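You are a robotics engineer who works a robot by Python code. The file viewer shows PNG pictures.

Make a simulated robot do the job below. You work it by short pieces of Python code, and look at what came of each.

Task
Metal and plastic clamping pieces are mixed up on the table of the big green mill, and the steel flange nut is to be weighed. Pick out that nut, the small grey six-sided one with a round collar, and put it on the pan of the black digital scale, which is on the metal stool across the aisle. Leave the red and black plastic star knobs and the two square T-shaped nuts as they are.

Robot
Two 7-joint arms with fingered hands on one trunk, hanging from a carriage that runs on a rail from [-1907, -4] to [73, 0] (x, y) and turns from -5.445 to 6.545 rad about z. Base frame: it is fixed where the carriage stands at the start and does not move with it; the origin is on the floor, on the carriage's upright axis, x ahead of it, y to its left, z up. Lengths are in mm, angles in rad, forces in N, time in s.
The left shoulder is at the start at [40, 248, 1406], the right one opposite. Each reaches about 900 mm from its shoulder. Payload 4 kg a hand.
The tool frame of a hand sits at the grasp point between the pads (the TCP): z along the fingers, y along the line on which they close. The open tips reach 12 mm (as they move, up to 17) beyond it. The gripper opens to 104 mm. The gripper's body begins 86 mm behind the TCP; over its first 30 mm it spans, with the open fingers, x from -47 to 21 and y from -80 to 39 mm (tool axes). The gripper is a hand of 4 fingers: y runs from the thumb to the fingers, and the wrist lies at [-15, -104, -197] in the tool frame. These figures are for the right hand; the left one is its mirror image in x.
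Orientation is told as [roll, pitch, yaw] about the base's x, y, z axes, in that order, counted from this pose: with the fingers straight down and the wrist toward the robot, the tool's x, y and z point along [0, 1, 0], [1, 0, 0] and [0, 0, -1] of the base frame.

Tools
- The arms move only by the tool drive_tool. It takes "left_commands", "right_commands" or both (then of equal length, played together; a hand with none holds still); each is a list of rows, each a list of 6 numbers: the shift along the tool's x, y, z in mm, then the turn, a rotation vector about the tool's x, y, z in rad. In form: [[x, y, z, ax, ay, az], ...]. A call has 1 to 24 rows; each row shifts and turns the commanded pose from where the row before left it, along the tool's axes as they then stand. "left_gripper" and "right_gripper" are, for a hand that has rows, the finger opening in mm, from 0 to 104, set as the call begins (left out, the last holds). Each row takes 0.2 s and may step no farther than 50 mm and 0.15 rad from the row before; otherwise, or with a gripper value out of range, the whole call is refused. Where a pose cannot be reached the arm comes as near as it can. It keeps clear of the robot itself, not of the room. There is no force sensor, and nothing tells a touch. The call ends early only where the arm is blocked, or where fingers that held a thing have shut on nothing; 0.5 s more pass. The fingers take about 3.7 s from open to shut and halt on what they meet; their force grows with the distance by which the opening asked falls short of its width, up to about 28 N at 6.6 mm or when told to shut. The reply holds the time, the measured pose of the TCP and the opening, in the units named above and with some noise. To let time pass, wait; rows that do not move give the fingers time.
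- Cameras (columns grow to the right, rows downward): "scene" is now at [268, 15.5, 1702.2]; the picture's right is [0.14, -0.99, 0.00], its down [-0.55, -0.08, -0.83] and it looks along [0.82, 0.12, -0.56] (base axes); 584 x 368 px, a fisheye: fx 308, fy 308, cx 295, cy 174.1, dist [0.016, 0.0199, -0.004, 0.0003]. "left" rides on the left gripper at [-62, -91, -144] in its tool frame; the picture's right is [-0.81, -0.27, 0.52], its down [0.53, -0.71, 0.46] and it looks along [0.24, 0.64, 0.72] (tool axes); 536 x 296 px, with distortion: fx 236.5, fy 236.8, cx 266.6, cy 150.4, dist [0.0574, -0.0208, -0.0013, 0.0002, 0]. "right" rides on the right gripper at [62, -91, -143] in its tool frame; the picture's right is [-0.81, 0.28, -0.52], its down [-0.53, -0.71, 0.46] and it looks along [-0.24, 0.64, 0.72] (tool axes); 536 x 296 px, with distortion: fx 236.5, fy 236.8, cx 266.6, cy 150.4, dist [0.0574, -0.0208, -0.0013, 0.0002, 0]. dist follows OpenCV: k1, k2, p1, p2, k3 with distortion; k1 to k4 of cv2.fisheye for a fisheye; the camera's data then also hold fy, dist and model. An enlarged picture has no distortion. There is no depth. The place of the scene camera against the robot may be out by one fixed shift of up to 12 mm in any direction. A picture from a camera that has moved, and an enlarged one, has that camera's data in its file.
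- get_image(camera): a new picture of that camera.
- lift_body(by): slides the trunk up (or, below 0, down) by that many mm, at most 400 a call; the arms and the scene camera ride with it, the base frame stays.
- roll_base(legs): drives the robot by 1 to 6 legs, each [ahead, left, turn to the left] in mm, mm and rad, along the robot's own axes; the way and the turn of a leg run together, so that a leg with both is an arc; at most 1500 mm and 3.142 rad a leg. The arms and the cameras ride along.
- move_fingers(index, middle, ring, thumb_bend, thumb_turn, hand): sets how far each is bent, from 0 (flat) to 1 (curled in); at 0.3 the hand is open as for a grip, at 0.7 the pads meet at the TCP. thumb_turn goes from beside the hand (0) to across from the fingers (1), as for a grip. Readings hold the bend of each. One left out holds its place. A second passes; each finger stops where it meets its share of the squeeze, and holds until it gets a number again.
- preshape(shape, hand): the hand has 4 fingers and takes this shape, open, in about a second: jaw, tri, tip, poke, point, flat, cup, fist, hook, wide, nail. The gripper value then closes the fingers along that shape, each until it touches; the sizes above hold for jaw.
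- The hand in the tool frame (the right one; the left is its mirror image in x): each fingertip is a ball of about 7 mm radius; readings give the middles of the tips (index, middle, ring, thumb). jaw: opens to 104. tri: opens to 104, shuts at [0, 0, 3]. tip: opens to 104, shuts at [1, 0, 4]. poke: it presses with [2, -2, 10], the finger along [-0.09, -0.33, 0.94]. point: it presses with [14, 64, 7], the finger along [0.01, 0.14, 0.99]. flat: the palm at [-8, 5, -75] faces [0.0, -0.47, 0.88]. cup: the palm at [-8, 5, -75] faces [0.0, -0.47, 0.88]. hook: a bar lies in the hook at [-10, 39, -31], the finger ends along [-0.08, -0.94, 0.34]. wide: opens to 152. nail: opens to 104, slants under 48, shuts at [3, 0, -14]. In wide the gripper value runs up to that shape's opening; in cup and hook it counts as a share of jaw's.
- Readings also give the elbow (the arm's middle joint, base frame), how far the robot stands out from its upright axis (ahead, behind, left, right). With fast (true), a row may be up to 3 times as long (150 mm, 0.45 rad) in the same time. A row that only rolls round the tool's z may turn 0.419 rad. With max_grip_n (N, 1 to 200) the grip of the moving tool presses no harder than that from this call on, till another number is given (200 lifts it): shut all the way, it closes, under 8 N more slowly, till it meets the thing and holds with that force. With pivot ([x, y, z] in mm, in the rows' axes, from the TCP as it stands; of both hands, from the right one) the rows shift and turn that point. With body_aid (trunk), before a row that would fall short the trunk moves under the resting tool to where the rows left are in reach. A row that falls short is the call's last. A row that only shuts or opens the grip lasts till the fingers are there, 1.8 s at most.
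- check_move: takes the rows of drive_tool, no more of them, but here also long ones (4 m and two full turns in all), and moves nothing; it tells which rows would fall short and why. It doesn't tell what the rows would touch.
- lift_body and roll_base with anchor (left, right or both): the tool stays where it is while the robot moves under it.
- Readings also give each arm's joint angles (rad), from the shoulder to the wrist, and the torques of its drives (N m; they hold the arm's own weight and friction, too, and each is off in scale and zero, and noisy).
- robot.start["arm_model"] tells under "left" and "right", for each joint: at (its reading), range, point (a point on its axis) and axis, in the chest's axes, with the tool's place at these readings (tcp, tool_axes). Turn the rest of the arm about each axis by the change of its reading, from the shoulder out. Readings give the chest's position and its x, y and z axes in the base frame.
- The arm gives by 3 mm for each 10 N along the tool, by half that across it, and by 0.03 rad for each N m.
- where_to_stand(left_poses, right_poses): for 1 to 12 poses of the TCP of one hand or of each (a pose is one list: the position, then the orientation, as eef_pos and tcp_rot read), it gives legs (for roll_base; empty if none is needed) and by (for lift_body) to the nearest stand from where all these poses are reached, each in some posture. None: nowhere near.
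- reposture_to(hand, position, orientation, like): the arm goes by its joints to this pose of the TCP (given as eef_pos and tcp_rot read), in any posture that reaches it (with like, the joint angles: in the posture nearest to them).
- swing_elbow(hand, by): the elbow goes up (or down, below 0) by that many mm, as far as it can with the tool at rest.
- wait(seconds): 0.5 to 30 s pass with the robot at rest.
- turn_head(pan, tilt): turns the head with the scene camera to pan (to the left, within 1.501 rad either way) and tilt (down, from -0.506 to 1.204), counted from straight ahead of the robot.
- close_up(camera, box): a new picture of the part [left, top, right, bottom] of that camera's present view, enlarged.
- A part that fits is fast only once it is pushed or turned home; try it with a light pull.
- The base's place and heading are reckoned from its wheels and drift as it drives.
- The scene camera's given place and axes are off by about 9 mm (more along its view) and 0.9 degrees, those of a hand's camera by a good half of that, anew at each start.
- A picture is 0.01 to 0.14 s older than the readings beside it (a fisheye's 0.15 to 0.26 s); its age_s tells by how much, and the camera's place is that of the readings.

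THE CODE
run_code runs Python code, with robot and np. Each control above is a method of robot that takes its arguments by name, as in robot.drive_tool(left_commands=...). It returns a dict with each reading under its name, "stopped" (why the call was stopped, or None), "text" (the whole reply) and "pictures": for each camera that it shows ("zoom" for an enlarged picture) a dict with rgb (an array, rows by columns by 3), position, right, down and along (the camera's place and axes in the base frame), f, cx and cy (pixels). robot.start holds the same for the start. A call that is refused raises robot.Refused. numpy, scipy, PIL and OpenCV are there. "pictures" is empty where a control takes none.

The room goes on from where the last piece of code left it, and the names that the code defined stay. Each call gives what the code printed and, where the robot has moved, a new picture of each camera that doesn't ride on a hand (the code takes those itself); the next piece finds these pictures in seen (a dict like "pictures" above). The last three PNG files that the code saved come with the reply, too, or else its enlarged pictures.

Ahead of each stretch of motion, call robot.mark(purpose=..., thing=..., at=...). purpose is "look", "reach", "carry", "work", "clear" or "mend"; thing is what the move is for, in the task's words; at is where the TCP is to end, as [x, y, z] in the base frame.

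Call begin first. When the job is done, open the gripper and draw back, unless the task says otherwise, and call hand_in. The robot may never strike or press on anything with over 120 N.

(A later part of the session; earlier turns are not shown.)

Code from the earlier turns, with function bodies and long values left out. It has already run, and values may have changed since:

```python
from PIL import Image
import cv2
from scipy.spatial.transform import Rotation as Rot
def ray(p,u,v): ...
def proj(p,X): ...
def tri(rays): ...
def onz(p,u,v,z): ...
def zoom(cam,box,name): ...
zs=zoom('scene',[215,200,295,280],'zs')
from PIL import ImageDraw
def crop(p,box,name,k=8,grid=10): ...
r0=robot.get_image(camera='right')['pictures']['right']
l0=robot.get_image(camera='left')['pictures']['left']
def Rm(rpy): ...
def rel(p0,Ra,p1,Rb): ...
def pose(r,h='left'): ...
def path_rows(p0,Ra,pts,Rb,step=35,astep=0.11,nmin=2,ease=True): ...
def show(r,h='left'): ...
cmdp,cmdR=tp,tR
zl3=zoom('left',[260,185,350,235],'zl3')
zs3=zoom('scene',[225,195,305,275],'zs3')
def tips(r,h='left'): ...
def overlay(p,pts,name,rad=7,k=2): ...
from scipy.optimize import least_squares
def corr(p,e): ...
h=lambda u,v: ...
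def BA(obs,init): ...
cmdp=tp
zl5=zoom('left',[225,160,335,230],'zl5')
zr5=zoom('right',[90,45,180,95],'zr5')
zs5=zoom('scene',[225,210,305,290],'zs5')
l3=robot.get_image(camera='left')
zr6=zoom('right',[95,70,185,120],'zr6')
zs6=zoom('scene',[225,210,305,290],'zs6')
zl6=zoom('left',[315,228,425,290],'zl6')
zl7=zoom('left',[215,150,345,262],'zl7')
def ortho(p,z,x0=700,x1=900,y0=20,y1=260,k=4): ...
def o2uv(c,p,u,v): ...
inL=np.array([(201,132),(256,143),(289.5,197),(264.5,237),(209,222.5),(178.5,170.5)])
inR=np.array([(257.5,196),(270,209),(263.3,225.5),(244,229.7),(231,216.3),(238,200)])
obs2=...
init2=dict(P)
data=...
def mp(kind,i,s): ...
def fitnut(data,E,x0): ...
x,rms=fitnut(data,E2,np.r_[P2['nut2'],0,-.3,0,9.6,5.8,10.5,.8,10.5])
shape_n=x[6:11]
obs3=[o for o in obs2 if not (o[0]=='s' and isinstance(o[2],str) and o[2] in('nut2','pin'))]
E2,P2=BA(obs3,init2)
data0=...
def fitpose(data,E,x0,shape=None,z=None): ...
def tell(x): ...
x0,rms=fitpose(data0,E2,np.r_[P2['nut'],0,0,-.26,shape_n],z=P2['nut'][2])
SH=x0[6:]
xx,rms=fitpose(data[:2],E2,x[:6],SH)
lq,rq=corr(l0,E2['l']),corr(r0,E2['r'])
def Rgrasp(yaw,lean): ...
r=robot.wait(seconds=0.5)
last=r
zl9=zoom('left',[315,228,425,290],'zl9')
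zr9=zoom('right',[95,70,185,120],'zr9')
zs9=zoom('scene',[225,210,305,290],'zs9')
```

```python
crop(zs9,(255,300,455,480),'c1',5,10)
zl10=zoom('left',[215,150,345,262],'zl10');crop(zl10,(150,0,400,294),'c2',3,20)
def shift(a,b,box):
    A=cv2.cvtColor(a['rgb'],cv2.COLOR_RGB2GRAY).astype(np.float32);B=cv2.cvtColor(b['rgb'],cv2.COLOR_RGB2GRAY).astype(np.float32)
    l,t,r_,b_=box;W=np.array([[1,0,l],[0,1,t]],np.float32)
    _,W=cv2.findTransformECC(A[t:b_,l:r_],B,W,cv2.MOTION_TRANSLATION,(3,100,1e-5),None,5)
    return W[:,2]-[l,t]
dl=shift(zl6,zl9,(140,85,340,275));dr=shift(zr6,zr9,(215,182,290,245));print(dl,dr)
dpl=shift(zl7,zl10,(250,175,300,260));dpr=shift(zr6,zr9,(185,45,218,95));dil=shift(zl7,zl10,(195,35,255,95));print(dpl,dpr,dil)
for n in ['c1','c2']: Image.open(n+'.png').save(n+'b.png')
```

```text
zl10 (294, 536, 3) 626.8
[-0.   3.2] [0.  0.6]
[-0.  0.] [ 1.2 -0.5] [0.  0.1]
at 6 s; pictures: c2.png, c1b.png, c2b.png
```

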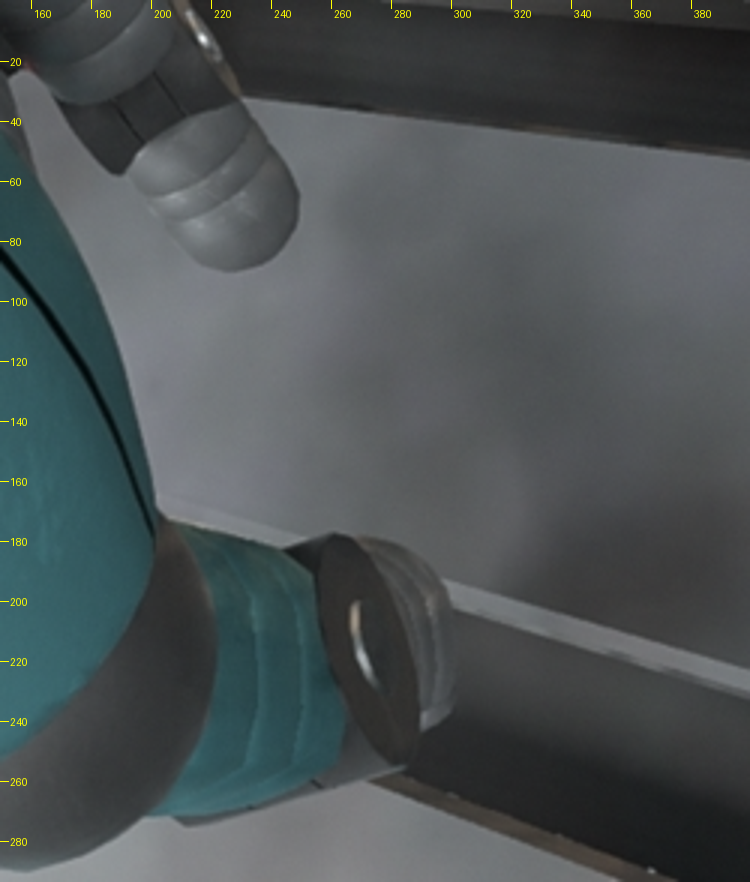

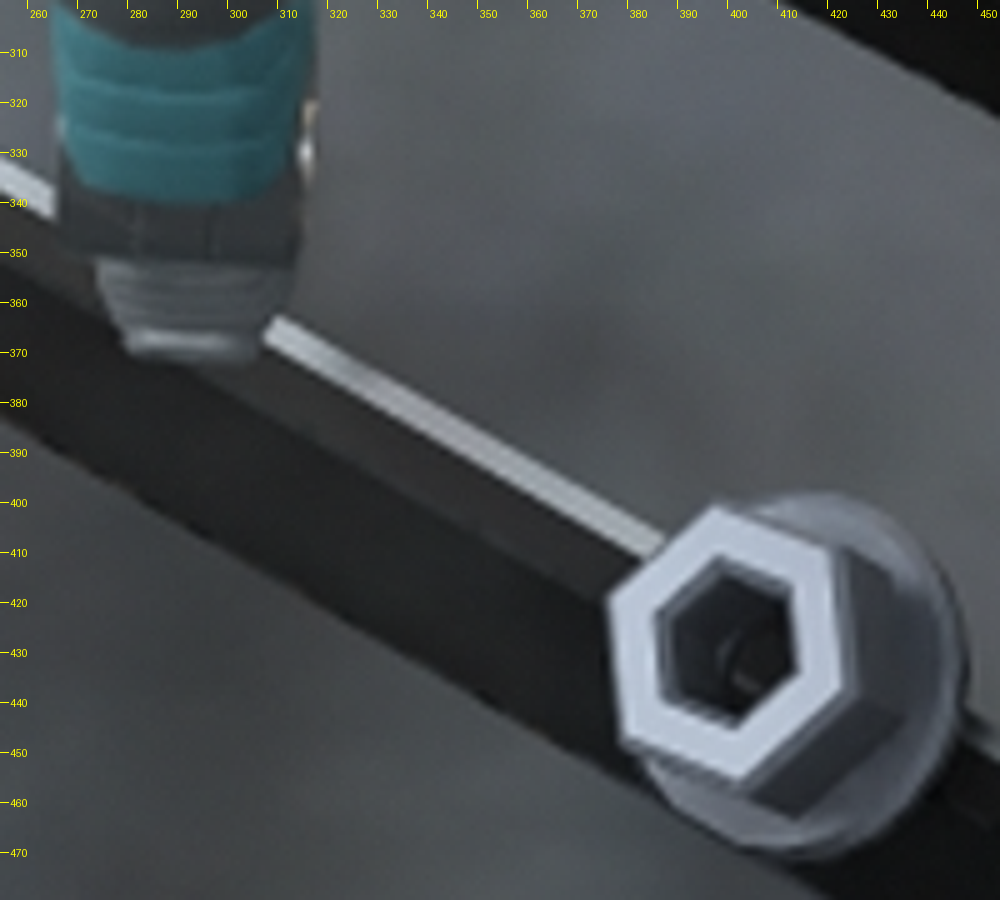

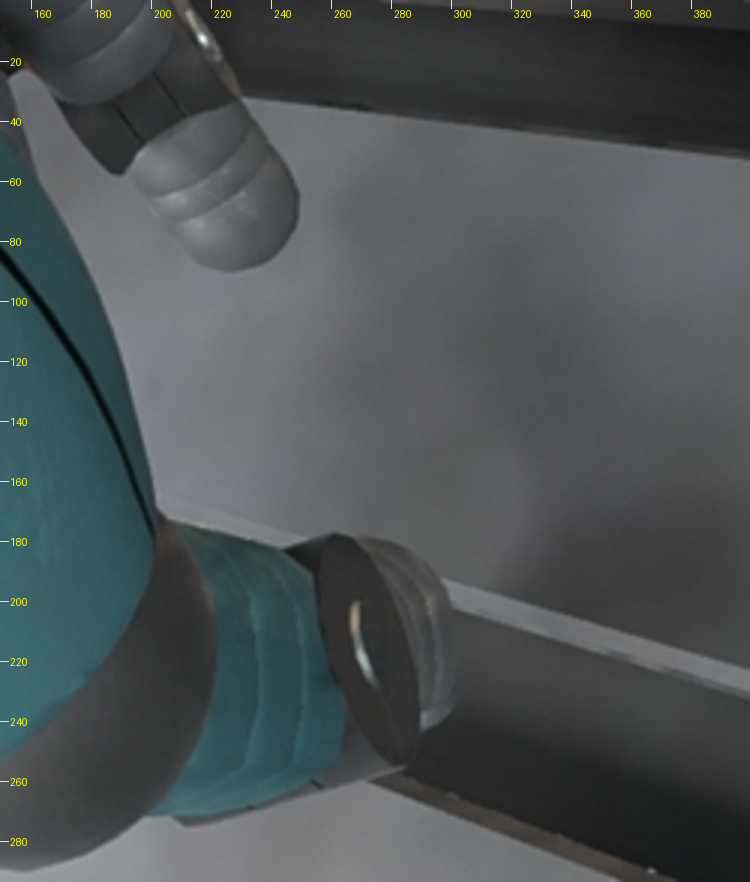

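```python
inS9=np.array([(398.5,410.5),(412.5,416.5),(414,434),(401.5,445.5),(387,440),(385.3,422)])
obs4=[o for o in obs2 if not (isinstance(o[2],str) and o[2] in('nut2','pin'))]
obs4+=[('l',zl9,'nut2',tuple(inL.mean(0)+dl),.5),('r',zr9,'nut2',tuple(inR.mean(0)+dr),.5),('s',zs9,'nut2',tuple(inS9.mean(0)),.5),
('l',zl10,'pin',(272,216.5),.5),('r',zr5,'pin',(225+dpr[0],214+dpr[1]),.5),('s',zs9,'pin',(315.3,328),.6)]
E2,P2=BA(obs4,init2)
pp,RR=pose(last);print('pin in tool',RR.T@(P2['pin']-pp))
sh=lambda D,d:{k:{i:np.array(uv)+d for i,uv in dd.items()} for k,dd in D.items()}
data9=[('l',zl9,sh(data[0][2],dl)),('r',zr9,sh(data[1][2],dr)),('s',zs9,{'in':dict(enumerate(inS9)),'top':dict(enumerate([(397.5,401),(420.3,410),(422.5,437),(402,455),(379,446.5),(376.3,419.3)]))})]
xn,rms=fitpose(data9,E2,x[:6],SH);print(rms);tell(xn)
Rn=Rot.from_rotvec(xn[3:6]).as_matrix();ax=Rn[:,2];nrm=Rn@[np.cos(np.pi/6),np.sin(np.pi/6),0]
G=xn[:3]-ax*5;print('G',G,'bottom centre',xn[:3]-ax*14)
for w in [16,24]: print(G+nrm*w,G-nrm*w)
q=corr(zl9,E2['l'])
for z in [1072,1074,1076]: print('far edge',onz(q,130,51,z),onz(q,410,137,z),'near edge',onz(q,130,212,z),onz(q,345,295,z))
```

```text
s [-11.3   6.7   2.9] [-0.3, -0.19, 0.59]
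l [-0.6 -1.4  3.4] [-0.14, -0.66, -0.03]
r [ 2.6 -2.5 -0.8] [0.46, 0.36, 0.09]
nut [ 778.9  186.4 1087.4] [1.3 0.9 1.9]
t1 [ 920.9  261.5 1085.5] [2.7 1.4 2.6]
t2 [ 897.2  214.9 1086.4] [2.  1.2 2.2]
redtop [ 840.7  309.  1119.7] [2.2 1.5 2.3]
ch1 [ 827.4  106.2 1074.9] [2.8 0.9 3.7]
ch2 [ 771.5   85.2 1076.2] [1.8 0.9 3.2]
ch3 [ 879.8   85.9 1076.4] [4.2 0.9 4.1]
nut2 [ 724.8  135.9 1085.5] [1.2 0.9 2.1]
pin [ 743.7  169.1 1110.8] [1.4 1.  2.1]
[-0.2  0.1 -0.1 -0.2  0.6  0.8  0.3 -0.2  0.1  0.2 -0.2 -0.   0.3 -0.1
 -0.4 -0.2  0.  -0.3  0.1  0.1 -0.1 -0.  -0.  -0.1 -1.1  0.3  0.5  0.6
  0.6  0.1  0.  -0.3  0.   0.4 -0.2  0.5 -0.5 -0.1 -1.4  0.3 -0.5 -0.1
  0.7 -0.1 -0.7  0.3  0.5 -0.1  0.   0.1  0.2 -0.2 -0.2  0.1  0.1 -0.2
  0.   0.   0.  -0.   0.1  0.  -0.2  0.1  1.  -1.8 -0.  -0.4  0.4 -0.1
 -0.1  0.3 -0.5 -0.4  0.2  0.1  0.2 -0.5 -0.2  0.4 -1.4  0.8  0.4 -0.5
 -0.3  1.  -0.2 -0.5  1.1 -0.4 -2.1 -0.1  0.9 -0.8 -0.3  1.5  1.2  0.3]
pin in tool [ -8.3 -36.9 -20.2]
0.7932669823769631
top [ 724.8  136.2 1085.5] tilt 31.8 toward 153.8
  flat az 44.3 el 11.7
  flat az 96.8 el -18.7
  flat az 162.5 el -31.5
G [ 727.2  135.  1081.2] bottom centre [ 731.5  133.  1073.6]
[ 738.4  146.  1084.4] [ 716.   124.1 1078. ]
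[ 744.   151.5 1086.1] [ 710.4  118.6 1076.3]
far edge [ 744.3  147.8 1072. ] [ 729.1  117.7 1072. ] near edge [ 725.2  152.2 1072. ] [ 714.1  129.7 1072. ]
far edge [ 743.9  147.3 1074. ] [ 728.8  117.5 1074. ] near edge [ 725.   151.7 1074. ] [ 714.   129.4 1074. ]
far edge [ 743.4  146.7 1076. ] [ 728.6  117.4 1076. ] near edge [ 724.8  151.1 1076. ] [ 713.9  129.1 1076. ]
at 6 s; pictures: none, as the robot has not moved
```

```python
ph,el=np.radians(49),np.radians(5)
yv=np.array([np.cos(ph)*np.cos(el),np.sin(ph)*np.cos(el),np.sin(el)])
zv=-(ax+np.array([0,0,.08]));zv-=yv*(zv@yv);zv/=np.linalg.norm(zv)
Rg=np.array([np.cross(yv,zv),yv,zv]).T
C=xn[:3]-ax*3.7
gp=C-zv*3.5
hov=gp-zv*28
print(gp,hov,zv.round(3).tolist(),'wrist',gp+Rg@[15,-104,-197],'cam',gp+Rg@[-62,-91,-144])
rows=path_rows(cmdp,cmdR,[[777,186,1140],[712,150,1145],hov],Rg,step=22,astep=.11)
ck=robot.check_move(left_commands=rows+[[0,0,28,0,0,0]]);print(len(rows),ck['text'])
if ck['text'].startswith('every row'):
    robot.mark(purpose='mend',thing='steel flange nut',at=gp.round(1).tolist())
    r=robot.drive_tool(left_commands=rows,left_gripper=36);show(r);last=r;cmdp,cmdR=hov,Rg
    T3=tips(last)[[0,3]]
    zl11=zoom('left',[215,150,345,262],'zl11');overlay(corr(zl11,E2['l']),np.vstack([T3,xn[:3]]),'o1')
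    zr11=zoom('right',[70,65,170,120],'zr11');overlay(corr(zr11,E2['r']),np.vstack([T3,xn[:3]]),'o2')
    zs11=zoom('scene',[235,220,315,300],'zs11');overlay(corr(zs11,E2['s']),np.vstack([T3,xn[:3]]),'o3',k=1)
    for n in ['o1','o2','o3']: Image.open(n+'.png').save(n+'c.png')
```

```text
[ 725.2  136.2 1085.4] [ 713.7  143.4 1109.9] [0.411, -0.255, -0.875] wrist [ 566.8  117.5 1241.6] cam [ 646.    66.9 1233. ]
10 every row is in reach
left fingertips at the last pose, as now bent (base frame): [[742.0, 152.0, 1084.0], [697.0, 151.0, 1122.0], [682.0, 160.0, 1122.0], [711.0, 117.0, 1081.0]]
stopped None
time 8.1
left_eef_pos [712.8, 143.4, 1109.6]
left_tcp_rot [-0.498, -0.081, 0.855]
left_gripper_width 34.2
left_bend [0.56, 0.93, 0.95, 0.57, 1.0]
left_fingertips [[-0.2, 24.8, 3.9], [8.5, -4.2, -47.2], [25.3, -6.9, -56.5], [0.6, -24.8, 2.2]]
left_joint angles [0.929, 0.431, -1.018, 1.447, 0.176, -1.344, 1.85]
left_joint torques [19.07, 0.46, 7.3, 5.03, -0.87, 0.39, 0.04]
left_elbow [292.9, 359.6, 1233.5]
robot x, y, heading [-2.0, -2.7, -0.003]
chest position [0.6, -1.1, 1405.8]
stands out [744.0, 94.0, 442.0, 464.0]
zl11 (294, 536, 3) 626.8
zr11 (294, 536, 3) 1272.0
zs11 (584, 584, 3) 2036.1
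at 8 s; pictures: scene, o1c.png, o2c.png, o3c.png
```

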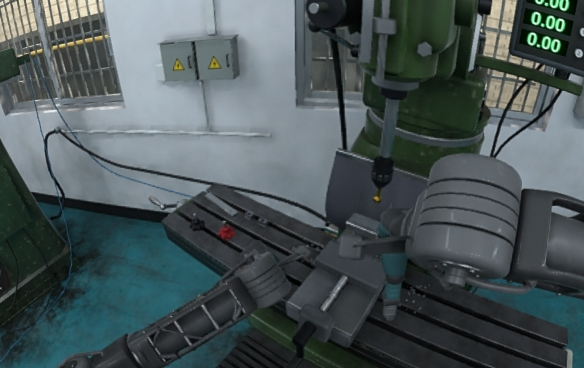

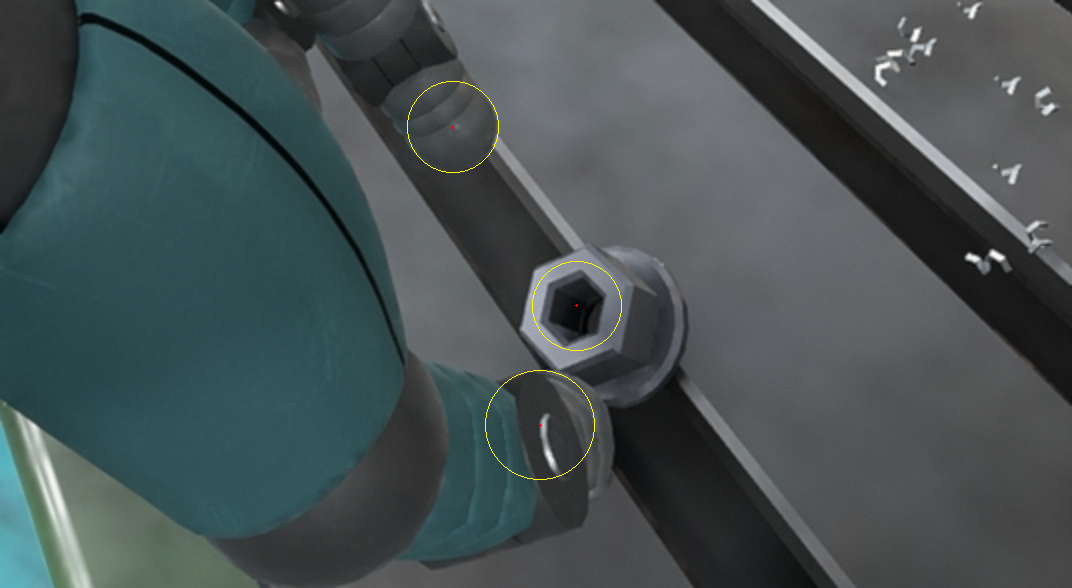

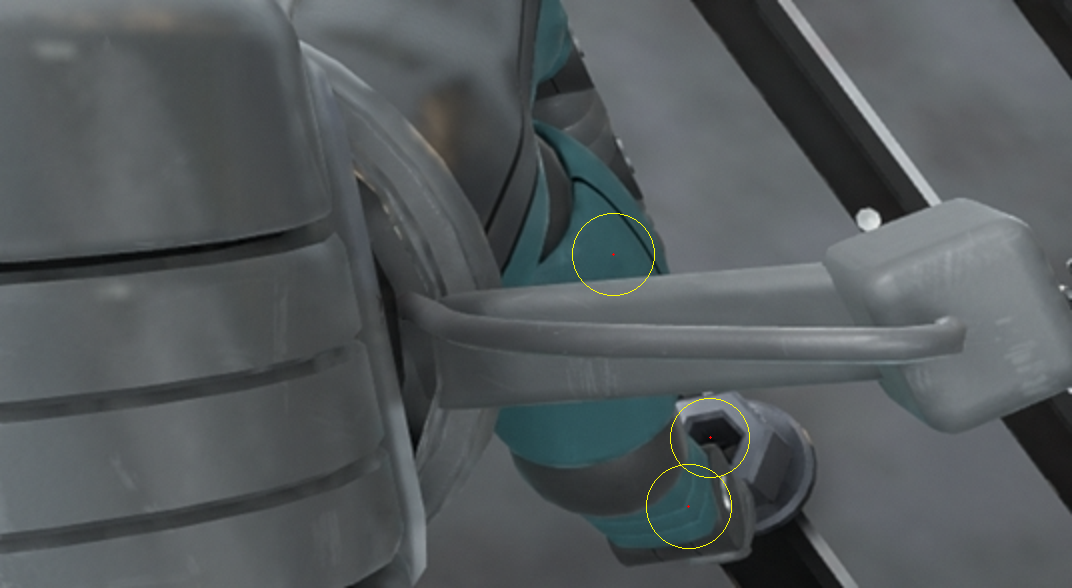

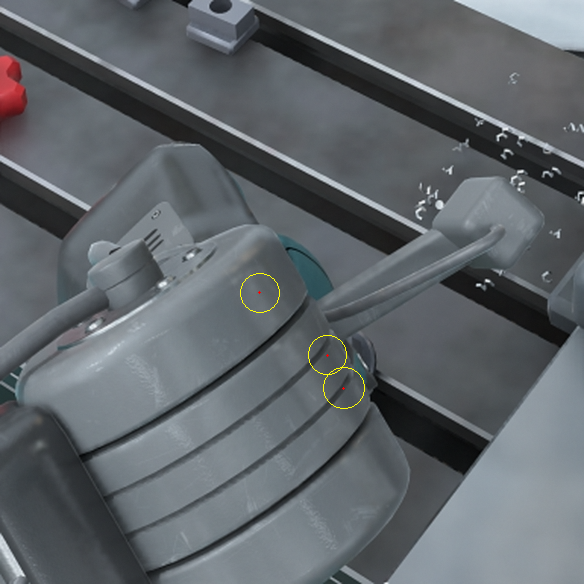

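```python
obs5=obs4+[('l',zl11,'nut2',h(574.5,307),.5),('l',zl11,T3[0],h(451,128),.8)]
E3,P3=BA(obs5,P2)
pp,RR=pose(last);loc=RR.T@(P3['nut2']-ax*3.7-pp);print('grip centre in tool',loc)
d=loc-np.array([0.2,0,3.3]);print(d)
if np.abs(d[:2]).max()<3 and 25<d[2]<30:
    rows=[[d[0]*a,d[1]*a,d[2]*b,0,0,0] for a,b in zip([.5,.5,0,0,0],[.22,.3,.24,.16,.08])]
    r=robot.drive_tool(left_commands=rows);show(r);last=r;cmdp=cmdp+cmdR@d
    T4=tips(last)[[0,3]]
    zl12=zoom('left',[215,150,345,262],'zl12');overlay(corr(zl12,E3['l']),np.vstack([T4,P3['nut2']]),'o1')
    pp,RR=pose(last);print(RR.T@(P3['nut2']-ax*3.7-pp))
```

```text
s [-11.6   6.8   2.8] [-0.31, -0.16, 0.63]
l [-0.5 -1.3  3.3] [-0.12, -0.66, -0.0]
r [ 2.5 -2.5 -1. ] [0.44, 0.37, 0.13]
nut [ 778.8  186.3 1087.4] [1.2 0.9 1.8]
t1 [ 920.7  261.3 1085.6] [2.7 1.4 2.6]
t2 [ 897.   214.7 1086.4] [1.9 1.2 2.1]
redtop [ 840.6  308.8 1119.8] [2.2 1.4 2.3]
ch1 [ 827.2  106.1 1074.9] [2.8 0.9 3.6]
ch2 [ 771.3   85.2 1076.1] [1.7 0.9 3. ]
ch3 [ 879.6   85.8 1076.4] [4.1 0.9 4.1]
nut2 [ 724.6  136.  1085.5] [1.1 0.9 1.9]
pin [ 743.6  169.1 1110.7] [1.3 1.  1.9]
[-0.2  0.1 -0.2 -0.2  0.6  0.8  0.3 -0.2  0.1  0.2 -0.2 -0.   0.3 -0.1
 -0.4 -0.2  0.  -0.2  0.1  0.1 -0.1 -0.  -0.  -0.  -1.1  0.4  0.5  0.7
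  0.7  0.1  0.  -0.3  0.   0.3 -0.3  0.4 -0.5 -0.2 -1.3  0.2 -0.5 -0.1
  0.7 -0.2 -0.7  0.3  0.5 -0.1  0.   0.1  0.2 -0.2 -0.2  0.1  0.1 -0.2
  0.   0.   0.  -0.   0.1  0.  -0.2  0.1  0.9 -1.9  0.  -0.5  0.2  0.2
 -0.2  0.2 -0.6 -0.3  0.1  0.1  0.3 -0.4 -0.2  0.5  0.6 -0.   0.2 -0.3
 -1.4  0.8  0.4 -0.5 -0.3  1.1 -0.2 -0.4  1.1 -0.4 -2.1 -0.   0.8 -0.8
 -0.3  1.4  1.2  0.4]
grip centre in tool [-0.7  0.5 31.5]
[-0.9  0.5 28.2]
stopped None
time 9.5
left_eef_pos [726.0, 136.2, 1084.5]
left_tcp_rot [-0.496, -0.084, 0.856]
left_gripper_width 34.2
left_bend [0.56, 0.93, 0.95, 0.57, 1.0]
left_fingertips [[-0.2, 24.8, 3.9], [8.5, -4.2, -47.2], [25.3, -6.9, -56.5], [0.6, -24.8, 2.2]]
left_joint angles [0.922, 0.38, -1.03, 1.344, 0.145, -1.278, 1.857]
left_joint torques [19.9, -0.53, 6.84, 5.55, -0.88, 0.3, 0.0]
left_elbow [299.8, 343.5, 1232.9]
robot x, y, heading [-2.0, -2.7, -0.003]
chest position [0.8, -1.0, 1405.8]
stands out [757.0, 94.0, 427.0, 464.0]
zl12 (294, 536, 3) 626.8
[ 0.1 -0.7  2.3]
at 9 s; pictures: scene, zl12.png, o1.png
```

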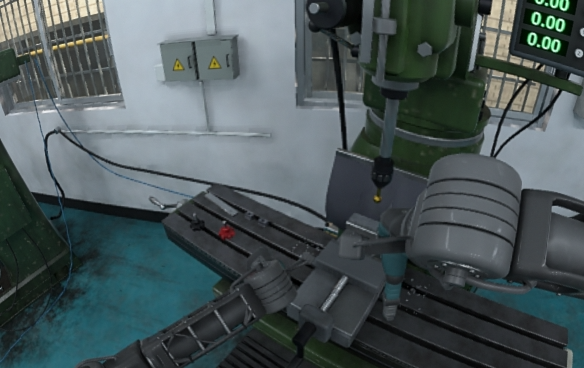

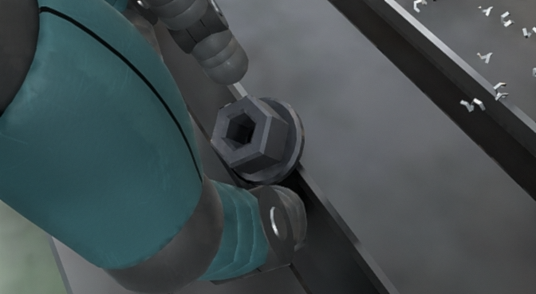

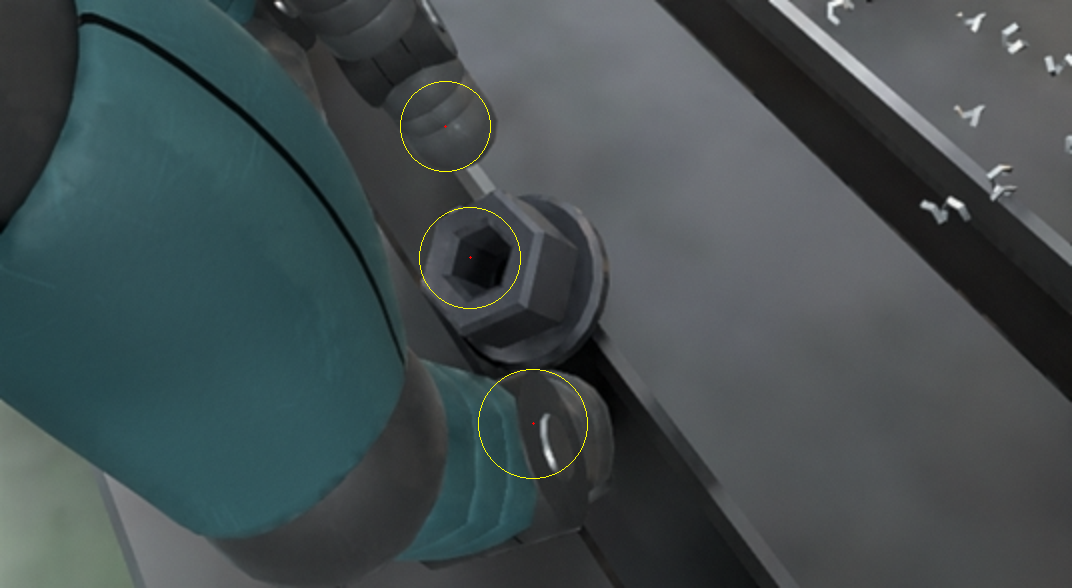

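```python
r=robot.drive_tool(left_commands=[[0,0,0,0,0,0]],left_gripper=0,max_grip_n=9);show(r);last=r;print(r['text'][:400])
zl13=zoom('left',[215,150,345,262],'zl13');Image.fromarray(zl13['rgb']).resize((1072,588),Image.BICUBIC).save('zl13.png')
```

```text
stopped None
time 11.0
left_eef_pos [726.4, 136.0, 1084.9]
left_tcp_rot [-0.496, -0.084, 0.854]
left_gripper_width 16.0
left_bend [0.65, 0.96, 0.99, 0.63, 1.0]
left_fingertips [[-1.1, 12.9, 4.2], [8.4, -2.8, -51.7], [24.7, -6.6, -61.1], [-0.1, -15.8, 3.5]]
left_joint angles [0.923, 0.38, -1.03, 1.344, 0.145, -1.278, 1.859]
left_joint torques [19.52, -0.12, 6.26, 5.17, -0.55, 0.05, -0.03]
left_elbow [299.8, 343.5, 1232.9]
robot x, y, heading [-2.0, -2.7, -0.003]
chest position [1.0, -1.0, 1405.8]
stands out [750.0, 94.0, 427.0, 464.0]
time: 11.0
left_eef_pos: [726.4, 136.0, 1084.9]
left_tcp_rot: [-0.496, -0.084, 0.854]
left_gripper_width: 16.0
left_shape: tip
left_bend: [0.65, 0.96, 0.99, 0.63, 1.0]
left_fingertips: [[-1.1, 12.9, 4.2], [8.4, -2.8, -51.7], [24.7, -6.6, -61.1], [-0.1, -15.8, 3.5]]
left_joint angles: [0.923, 0.38, -1.03, 1.344, 0.145, -1.278, 1.859]
left_joint torques: [19.52, -0.12, 6.26, 5.17, -0.55, 0.05, -0.03
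zl13 (294, 536, 3) 626.8
at 11 s; pictures: scene, zl13.png
```

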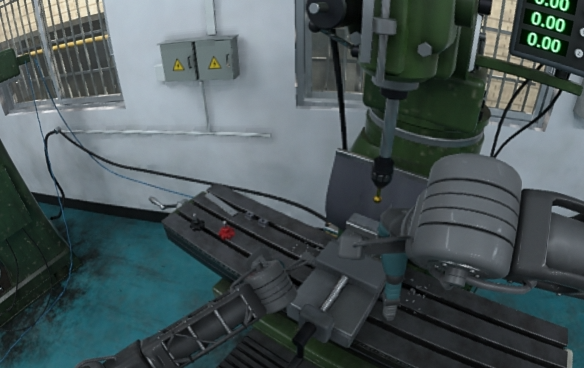

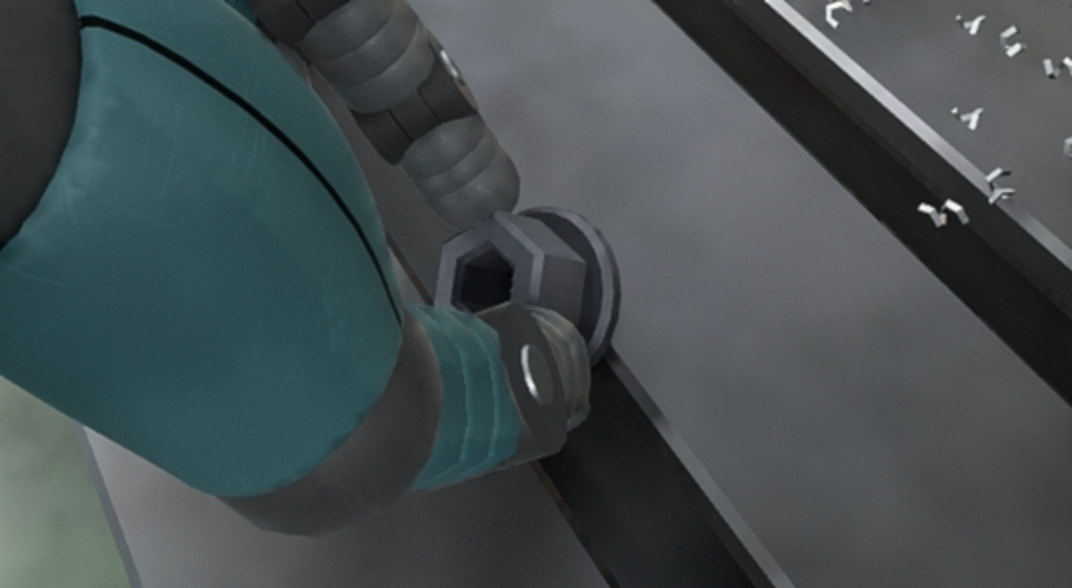

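```python
robot.mark(purpose='carry',thing='steel flange nut',at=(cmdp+[0,0,40]).round(1).tolist())
ds=[[.4,-.2,4],[.6,-.3,7],[0,0,8],[0,0,10],[0,0,11]]
rows=[list(cmdR.T@np.array(d))+[0,0,0] for d in ds]
r=robot.drive_tool(left_commands=rows);show(r);last=r;cmdp=cmdp+np.sum(ds,0)
zl14=zoom('left',[235,175,325,225],'zl14');crop(zl14,(130,0,420,294),'c1',3,20)
l4=robot.get_image(camera='left')['pictures']['left'];Image.fromarray(l4['rgb']).resize((1072,592),Image.LANCZOS).save('l4.png')
```

```text
stopped stopped in row 5 (left hand): the held thing left the tool; the commanded pose is now the measured one
time 12.5
left_eef_pos [727.5, 135.2, 1125.6]
left_tcp_rot [-0.496, -0.086, 0.855]
left_gripper_width 0.2
left_bend [0.68, 0.93, 0.95, 0.7, 1.0]
left_fingertips [[-1.2, 5.0, 4.8], [8.1, -3.0, -47.3], [25.1, -6.6, -55.2], [-0.2, -7.1, 2.8]]
left_joint angles [0.974, 0.393, -1.016, 1.393, 0.192, -1.347, 1.826]
left_joint torques [20.34, -0.6, 7.84, 4.75, -0.76, 0.4, -0.01]
left_elbow [305.2, 345.0, 1241.6]
robot x, y, heading [-2.0, -2.7, -0.003]
chest position [0.2, -0.0, 1404.5]
stands out [743.0, 94.0, 431.0, 464.0]
zl14 (294, 536, 3) 1399.0
at 12 s; pictures: scene, zl14.png, c1.png, l4.png
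```

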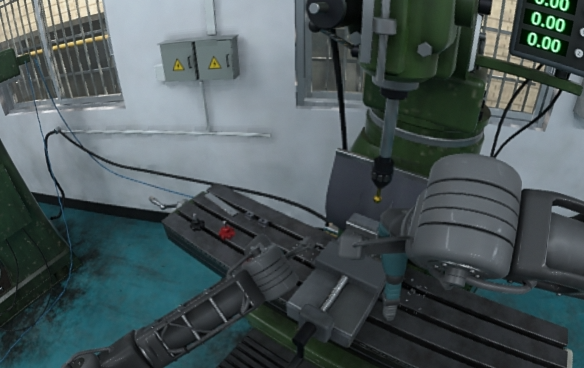

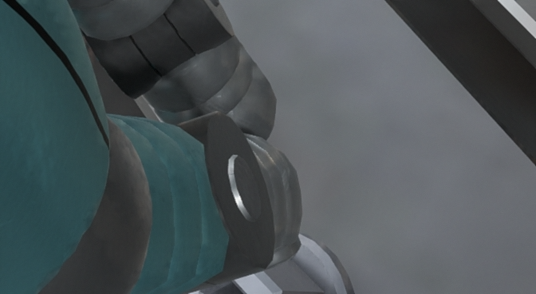

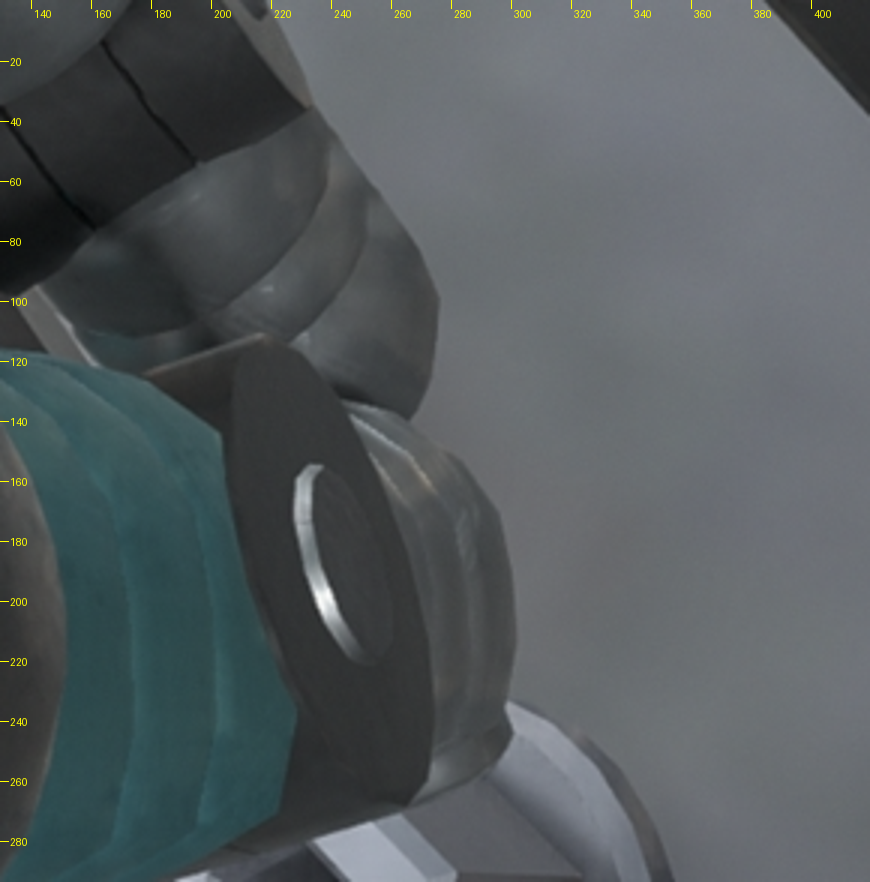

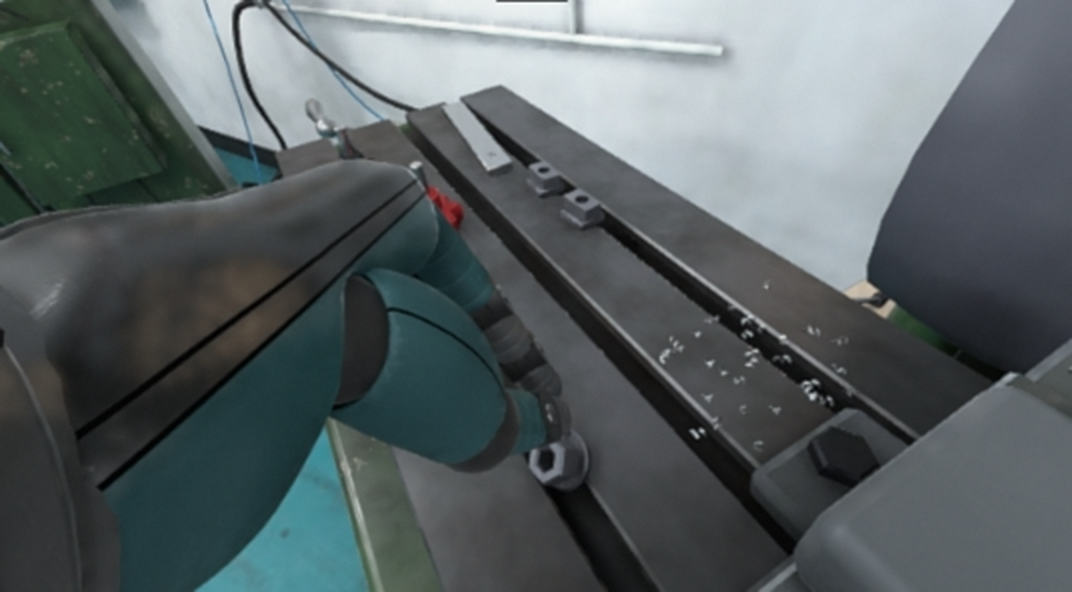

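```python
zl15=zoom('left',[235,205,325,255],'zl15');crop(zl15,(150,30,400,270),'c1',4,20)
zr15=zoom('right',[90,70,180,120],'zr15');Image.fromarray(zr15['rgb']).resize((1072,588),Image.BICUBIC).save('zr15.png')
crop(zl13,(190,60,330,220),'c2',6,10)
Image.open('c1.png').save('c1d.png')
```

```text
zl15 (294, 536, 3) 1408.1
zr15 (294, 536, 3) 1396.8
at 12 s; pictures: zr15.png, c2.png, c1d.png
```

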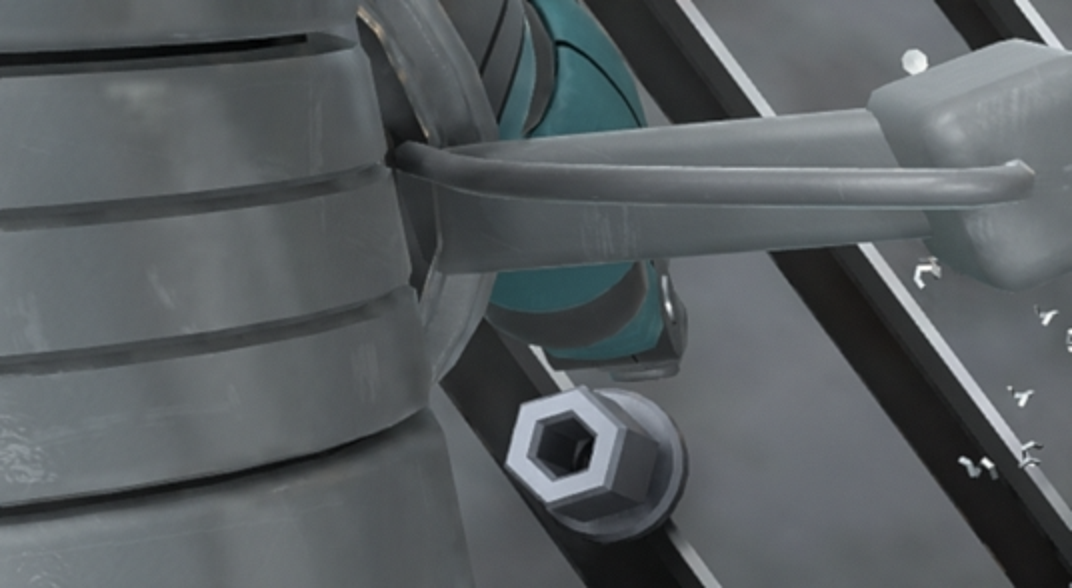

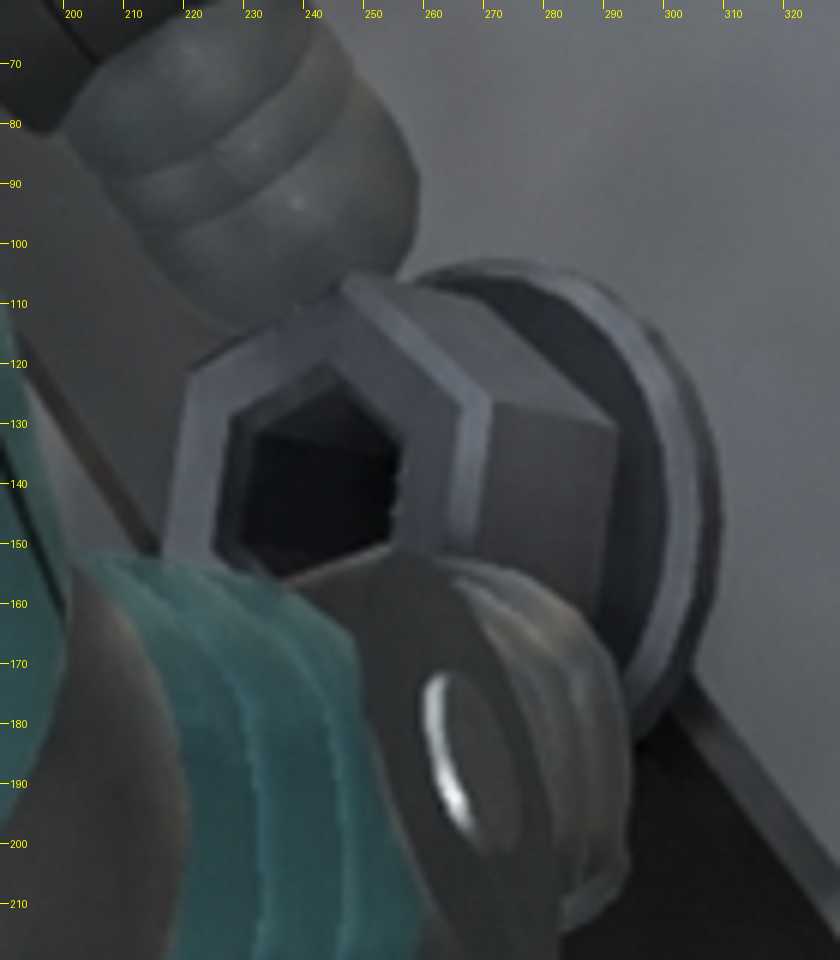

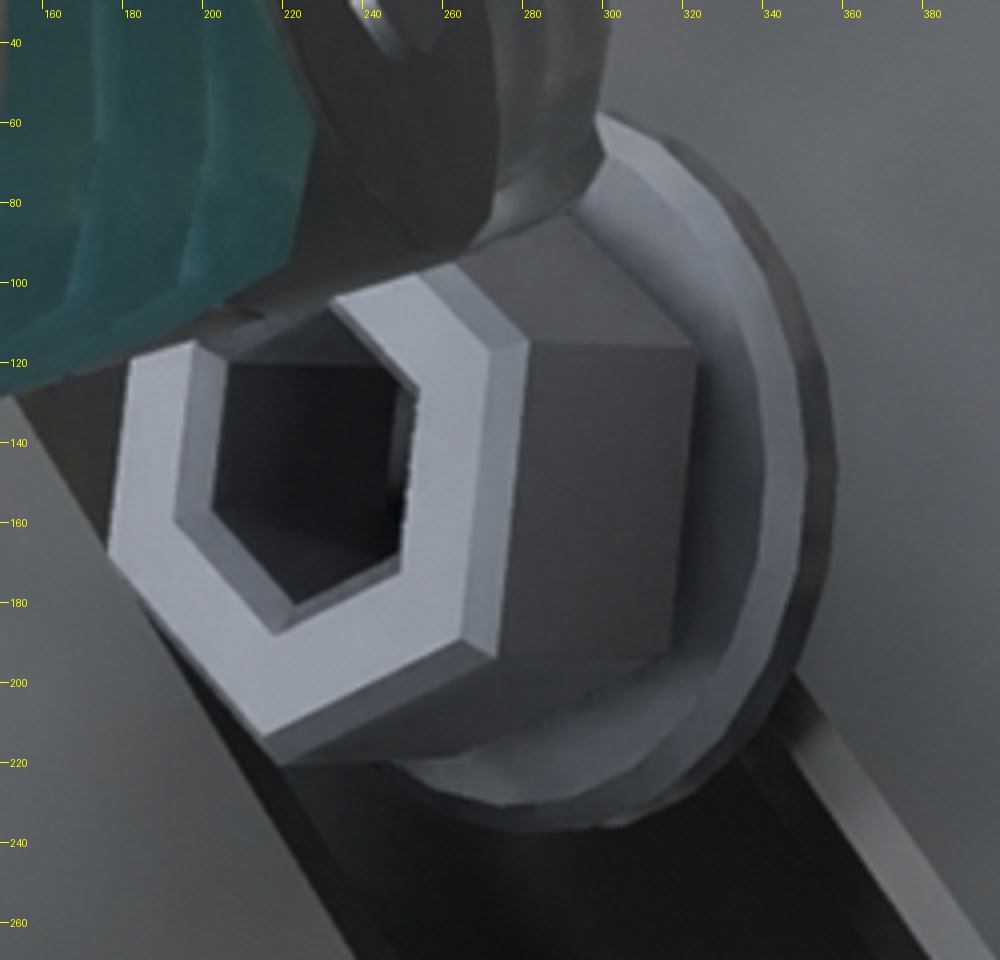

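```python
d13=[('l',zl13,{'top':{5:(222,121.5),0:(246,107.5),1:(266,129)},'in':{5:(228,128.5),0:(243.5,119.5),1:(256.5,133),4:(225,150.5)},'ch':{0:(249,104.5),1:(271.5,126)},'bot':{0:(269,109),1:(292,130.5)}})]
x13,rms=fitpose(d13,E3,xn,SH);print(rms);tell(x13)
def innut(x,X):
    R=Rot.from_rotvec(x[3:6]).as_matrix()@Rot.from_euler('z',np.pi/6).as_matrix();return (np.atleast_2d(X)-x[:3])@R
Tg=np.array([726.4,136,1084.9])+np.array([[-1.1,12.9,4.2],[-.1,-15.8,3.5]])@Rm([-0.496,-0.084,0.854]).T
print('tips in nut frame (normal, lateral, axial)',innut(x13,Tg));print(proj(corr(zl13,E3['l']),Tg))
x13b,rms=fitpose(d13,E3,xn,SH,z=1084.5);print(rms);tell(x13b);print(innut(x13b,Tg))
d15=[('l',zl15,{'top':{1:(272,117),2:(264.5,189),3:(215,213.5),4:(176.5,168)},'in':{5:(198,114.5),1:(254.5,127),2:(250,172.5),3:(218.5,188),4:(193,159)},'ch':{1:(282,114.5),2:(273.5,193.5),3:(219.5,221)},'bot':{0:(291,82),1:(324,115.5),2:(316.5,191.5),3:(264,218)}}),
('r',zr15,{'top':dict(enumerate([h(580,387),h(617,431),h(604,485),h(549,502),h(507,462),h(520,404)]))})]
x15,rms=fitpose(d15[:1],E3,xn,SH);print(rms);tell(x15)
x15,rms=fitpose(d15,E3,xn,SH);print(rms);tell(x15)
def drawnut(p,x,name,k=2,rc=13.1,z1=-11.9,z2=-13.2,extra=None):
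    R=Rot.from_rotvec(x[3:6]).as_matrix()
    im=Image.fromarray(p['rgb']);im=im.resize((im.width*k,im.height*k),Image.BICUBIC);d=ImageDraw.Draw(im)
    def pl(X,c): d.line([tuple(u) for u in (proj(p,X)+.5)*k],fill=c)
    for kind in ['top','bot']: pl([x[:3]+R@mp(kind,i,SH) for i in range(7)],'yellow')
    a=np.linspace(0,2*np.pi,50)
    for z in (z1,z2): pl(x[:3]+np.c_[rc*np.cos(a),rc*np.sin(a),z+0*a]@R.T,'red')
    if extra:
        for X in extra: pl(X,'cyan')
    im.save(name+'.png')
x15l,_=fitpose(d15[:1],E3,xn,SH)
drawnut(corr(zl15,E3['l']),x15l,'o1',extra=[[[744.1,147.5,1073],[728.9,117.6,1073]],[[725.1,152,1073],[714,129.5,1073]]])
```

```text
0.37299209338746325
top [ 724.4  134.  1081.5] tilt 41.8 toward 154.2
  flat az 46.6 el 15.1
  flat az 93.5 el -23.7
  flat az 163.6 el -41.4
tips in nut frame (normal, lateral, axial) [[ 15.9  -0.1  -3.8]
 [-12.4  -3.4   0.2]]
[[235.9  92.6]
 [260.7 180.1]]
0.49363271228646965
top [ 722.8  132.7 1084.5] tilt 41.9 toward 153.4
  flat az 46.4 el 14.7
  flat az 93.3 el -24.1
  flat az 163.7 el -41.4
[[ 17.1   1.9  -6.5]
 [-11.1  -1.4  -2.7]]
2.5722114093474437
top [ 722.9  134.8 1082.1] tilt 42.8 toward 148.6
  flat az 46.2 el 11.2
  flat az 93.3 el -27.8
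  flat az 166.5 el -41.4
2.3945601045887988
top [ 721.5  133.6 1085.7] tilt 43.0 toward 148.8
  flat az 46.2 el 11.5
  flat az 93.1 el -27.7
  flat az 166.3 el -41.6
at 12 s; pictures: o1.png
```

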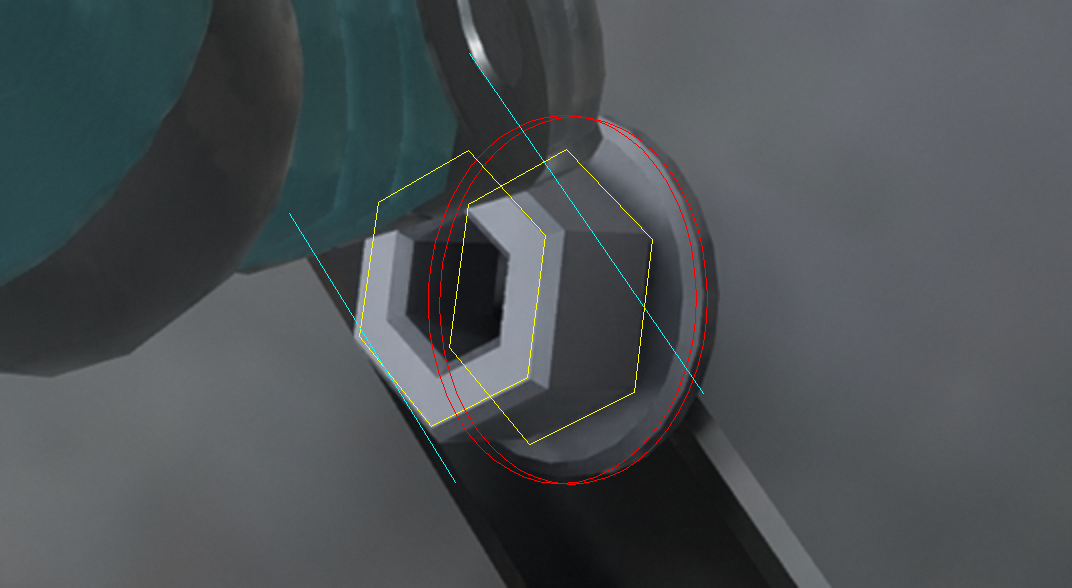

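```python
del d15[0][2]['bot'][0]
x15l,rms=fitpose(d15[:1],E3,xn,SH);print(rms);tell(x15l)
x15,rms=fitpose(d15,E3,xn,SH);print(rms);tell(x15)
drawnut(corr(zl15,E3['l']),x15l,'o1',z1=-11.9,z2=-13.9)
zl16=zoom('left',[235,70,435,240],'zl16');zl17=zoom('left',[300,140,440,235],'zl17')
cmdp,cmdR=pose(last)
for yaw,lean in [(62,0),(62,8),(62,15)]:
    Rg=Rgrasp(np.radians(yaw),np.radians(lean))
    print(yaw,lean,(Rg@np.array([62,91,144.])/181).round(2).tolist(),robot.check_move(left_commands=path_rows(cmdp,cmdR,[[724,135,1120],[726,133,1080]],Rg))['text'])
Image.open('o1.png').save('o1e.png')
```

```text
0.3701481693630074
top [ 721.8  134.1 1084.6] tilt 43.4 toward 153.9
  flat az 48.4 el 14.1
  flat az 94.5 el -25.7
  flat az 166.4 el -42.7
0.7064289301599456
top [ 720.9  133.3 1086.9] tilt 43.7 toward 153.9
  flat az 48.3 el 14.4
  flat az 94.1 el -25.7
  flat az 166.1 el -43.1
zl16 (294, 536, 3) 412.0
zl17 (294, 536, 3) 735.6
62 0 [-0.07, 0.6, -0.8] every row is in reach
left fingertips at the last pose, as now bent (base frame): [[728.0, 137.0, 1075.0], [717.0, 134.0, 1128.0], [700.0, 139.0, 1135.0], [722.0, 127.0, 1077.0]]
62 8 [0.03, 0.55, -0.84] every row is in reach
left fingertips at the last pose, as now bent (base frame): [[729.0, 137.0, 1075.0], [711.0, 137.0, 1126.0], [693.0, 142.0, 1131.0], [722.0, 127.0, 1077.0]]
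62 15 [0.13, 0.5, -0.86] every row is in reach
left fingertips at the last pose, as now bent (base frame): [[729.0, 136.0, 1075.0], [706.0, 140.0, 1124.0], [688.0, 145.0, 1126.0], [723.0, 127.0, 1077.0]]
at 12 s; pictures: scene, zl16.png, zl17.png, o1e.png
```

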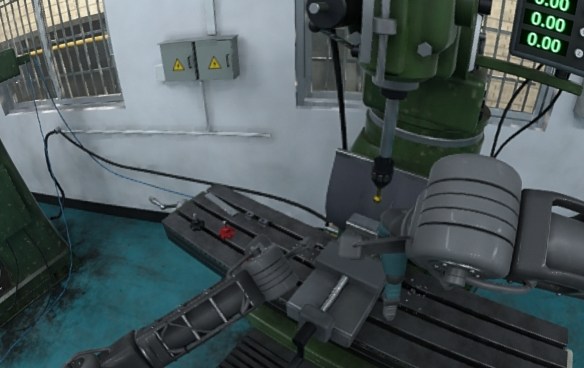

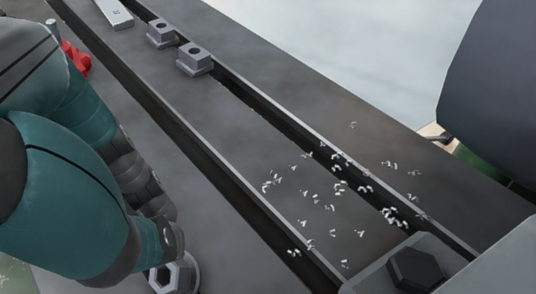

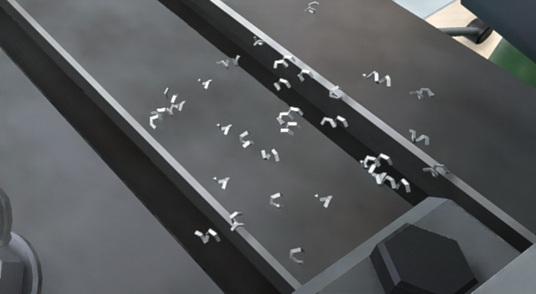

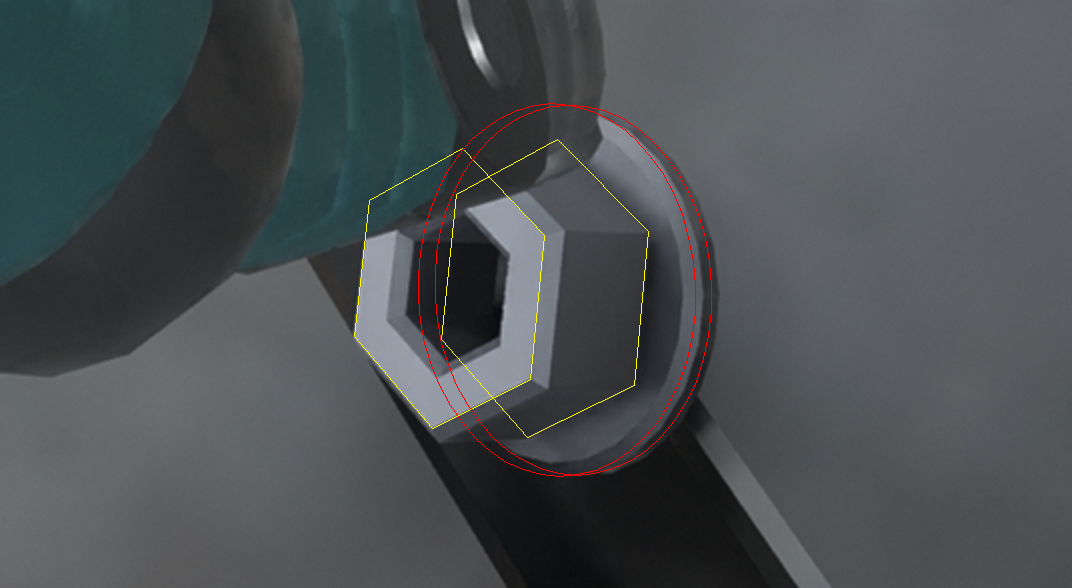

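```python
Rg=Rgrasp(np.radians(62),np.radians(8))
C=np.array([725.6,132.6,1080.]);gp=C-Rg[:,2]*3.5;hov=gp-Rg[:,2]*24
robot.mark(purpose='mend',thing='steel flange nut',at=gp.round(1).tolist())
rows=path_rows(cmdp,cmdR,[hov],Rg,nmin=7)
r=robot.drive_tool(left_commands=rows,left_gripper=36);show(r);last=r;cmdp,cmdR=hov,Rg
T5=tips(last)[[0,3]]
zl18=zoom('left',[215,150,345,262],'zl18');overlay(corr(zl18,E3['l']),np.vstack([T5,x15l[:3]]),'o1')
zl19=zoom('left',[235,180,325,230],'zl19');crop(zl19,(120,20,420,294),'c1',3,20)
zr18=zoom('right',[70,65,170,120],'zr18');overlay(corr(zr18,E3['r']),np.vstack([T5,x15l[:3]]),'o2')
for n in ['o1','o2','c1']: Image.open(n+'.png').save(n+'f.png')
```

```text
stopped None
time 14.3
left_eef_pos [720.4, 133.1, 1107.2]
left_tcp_rot [-0.142, 0.002, 1.08]
left_gripper_width 37.2
left_bend [0.56, 0.93, 0.95, 0.56, 1.0]
left_fingertips [[0.0, 25.0, 3.5], [7.7, -2.8, -47.1], [25.1, -6.6, -55.2], [0.3, -26.5, 2.9]]
left_joint angles [1.138, 0.112, -1.014, 0.929, 0.269, -1.641, 1.726]
left_joint torques [21.96, -1.26, 5.08, 5.0, -0.79, 0.16, 0.05]
left_elbow [339.2, 260.0, 1284.2]
robot x, y, heading [-2.0, -2.7, -0.003]
chest position [0.3, -0.0, 1404.5]
stands out [751.0, 94.0, 342.0, 464.0]
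zl18 (294, 536, 3) 626.8
zl19 (294, 536, 3) 1399.0
zr18 (294, 536, 3) 1272.0
at 14 s; pictures: scene, o1f.png, o2f.png, c1f.png
```

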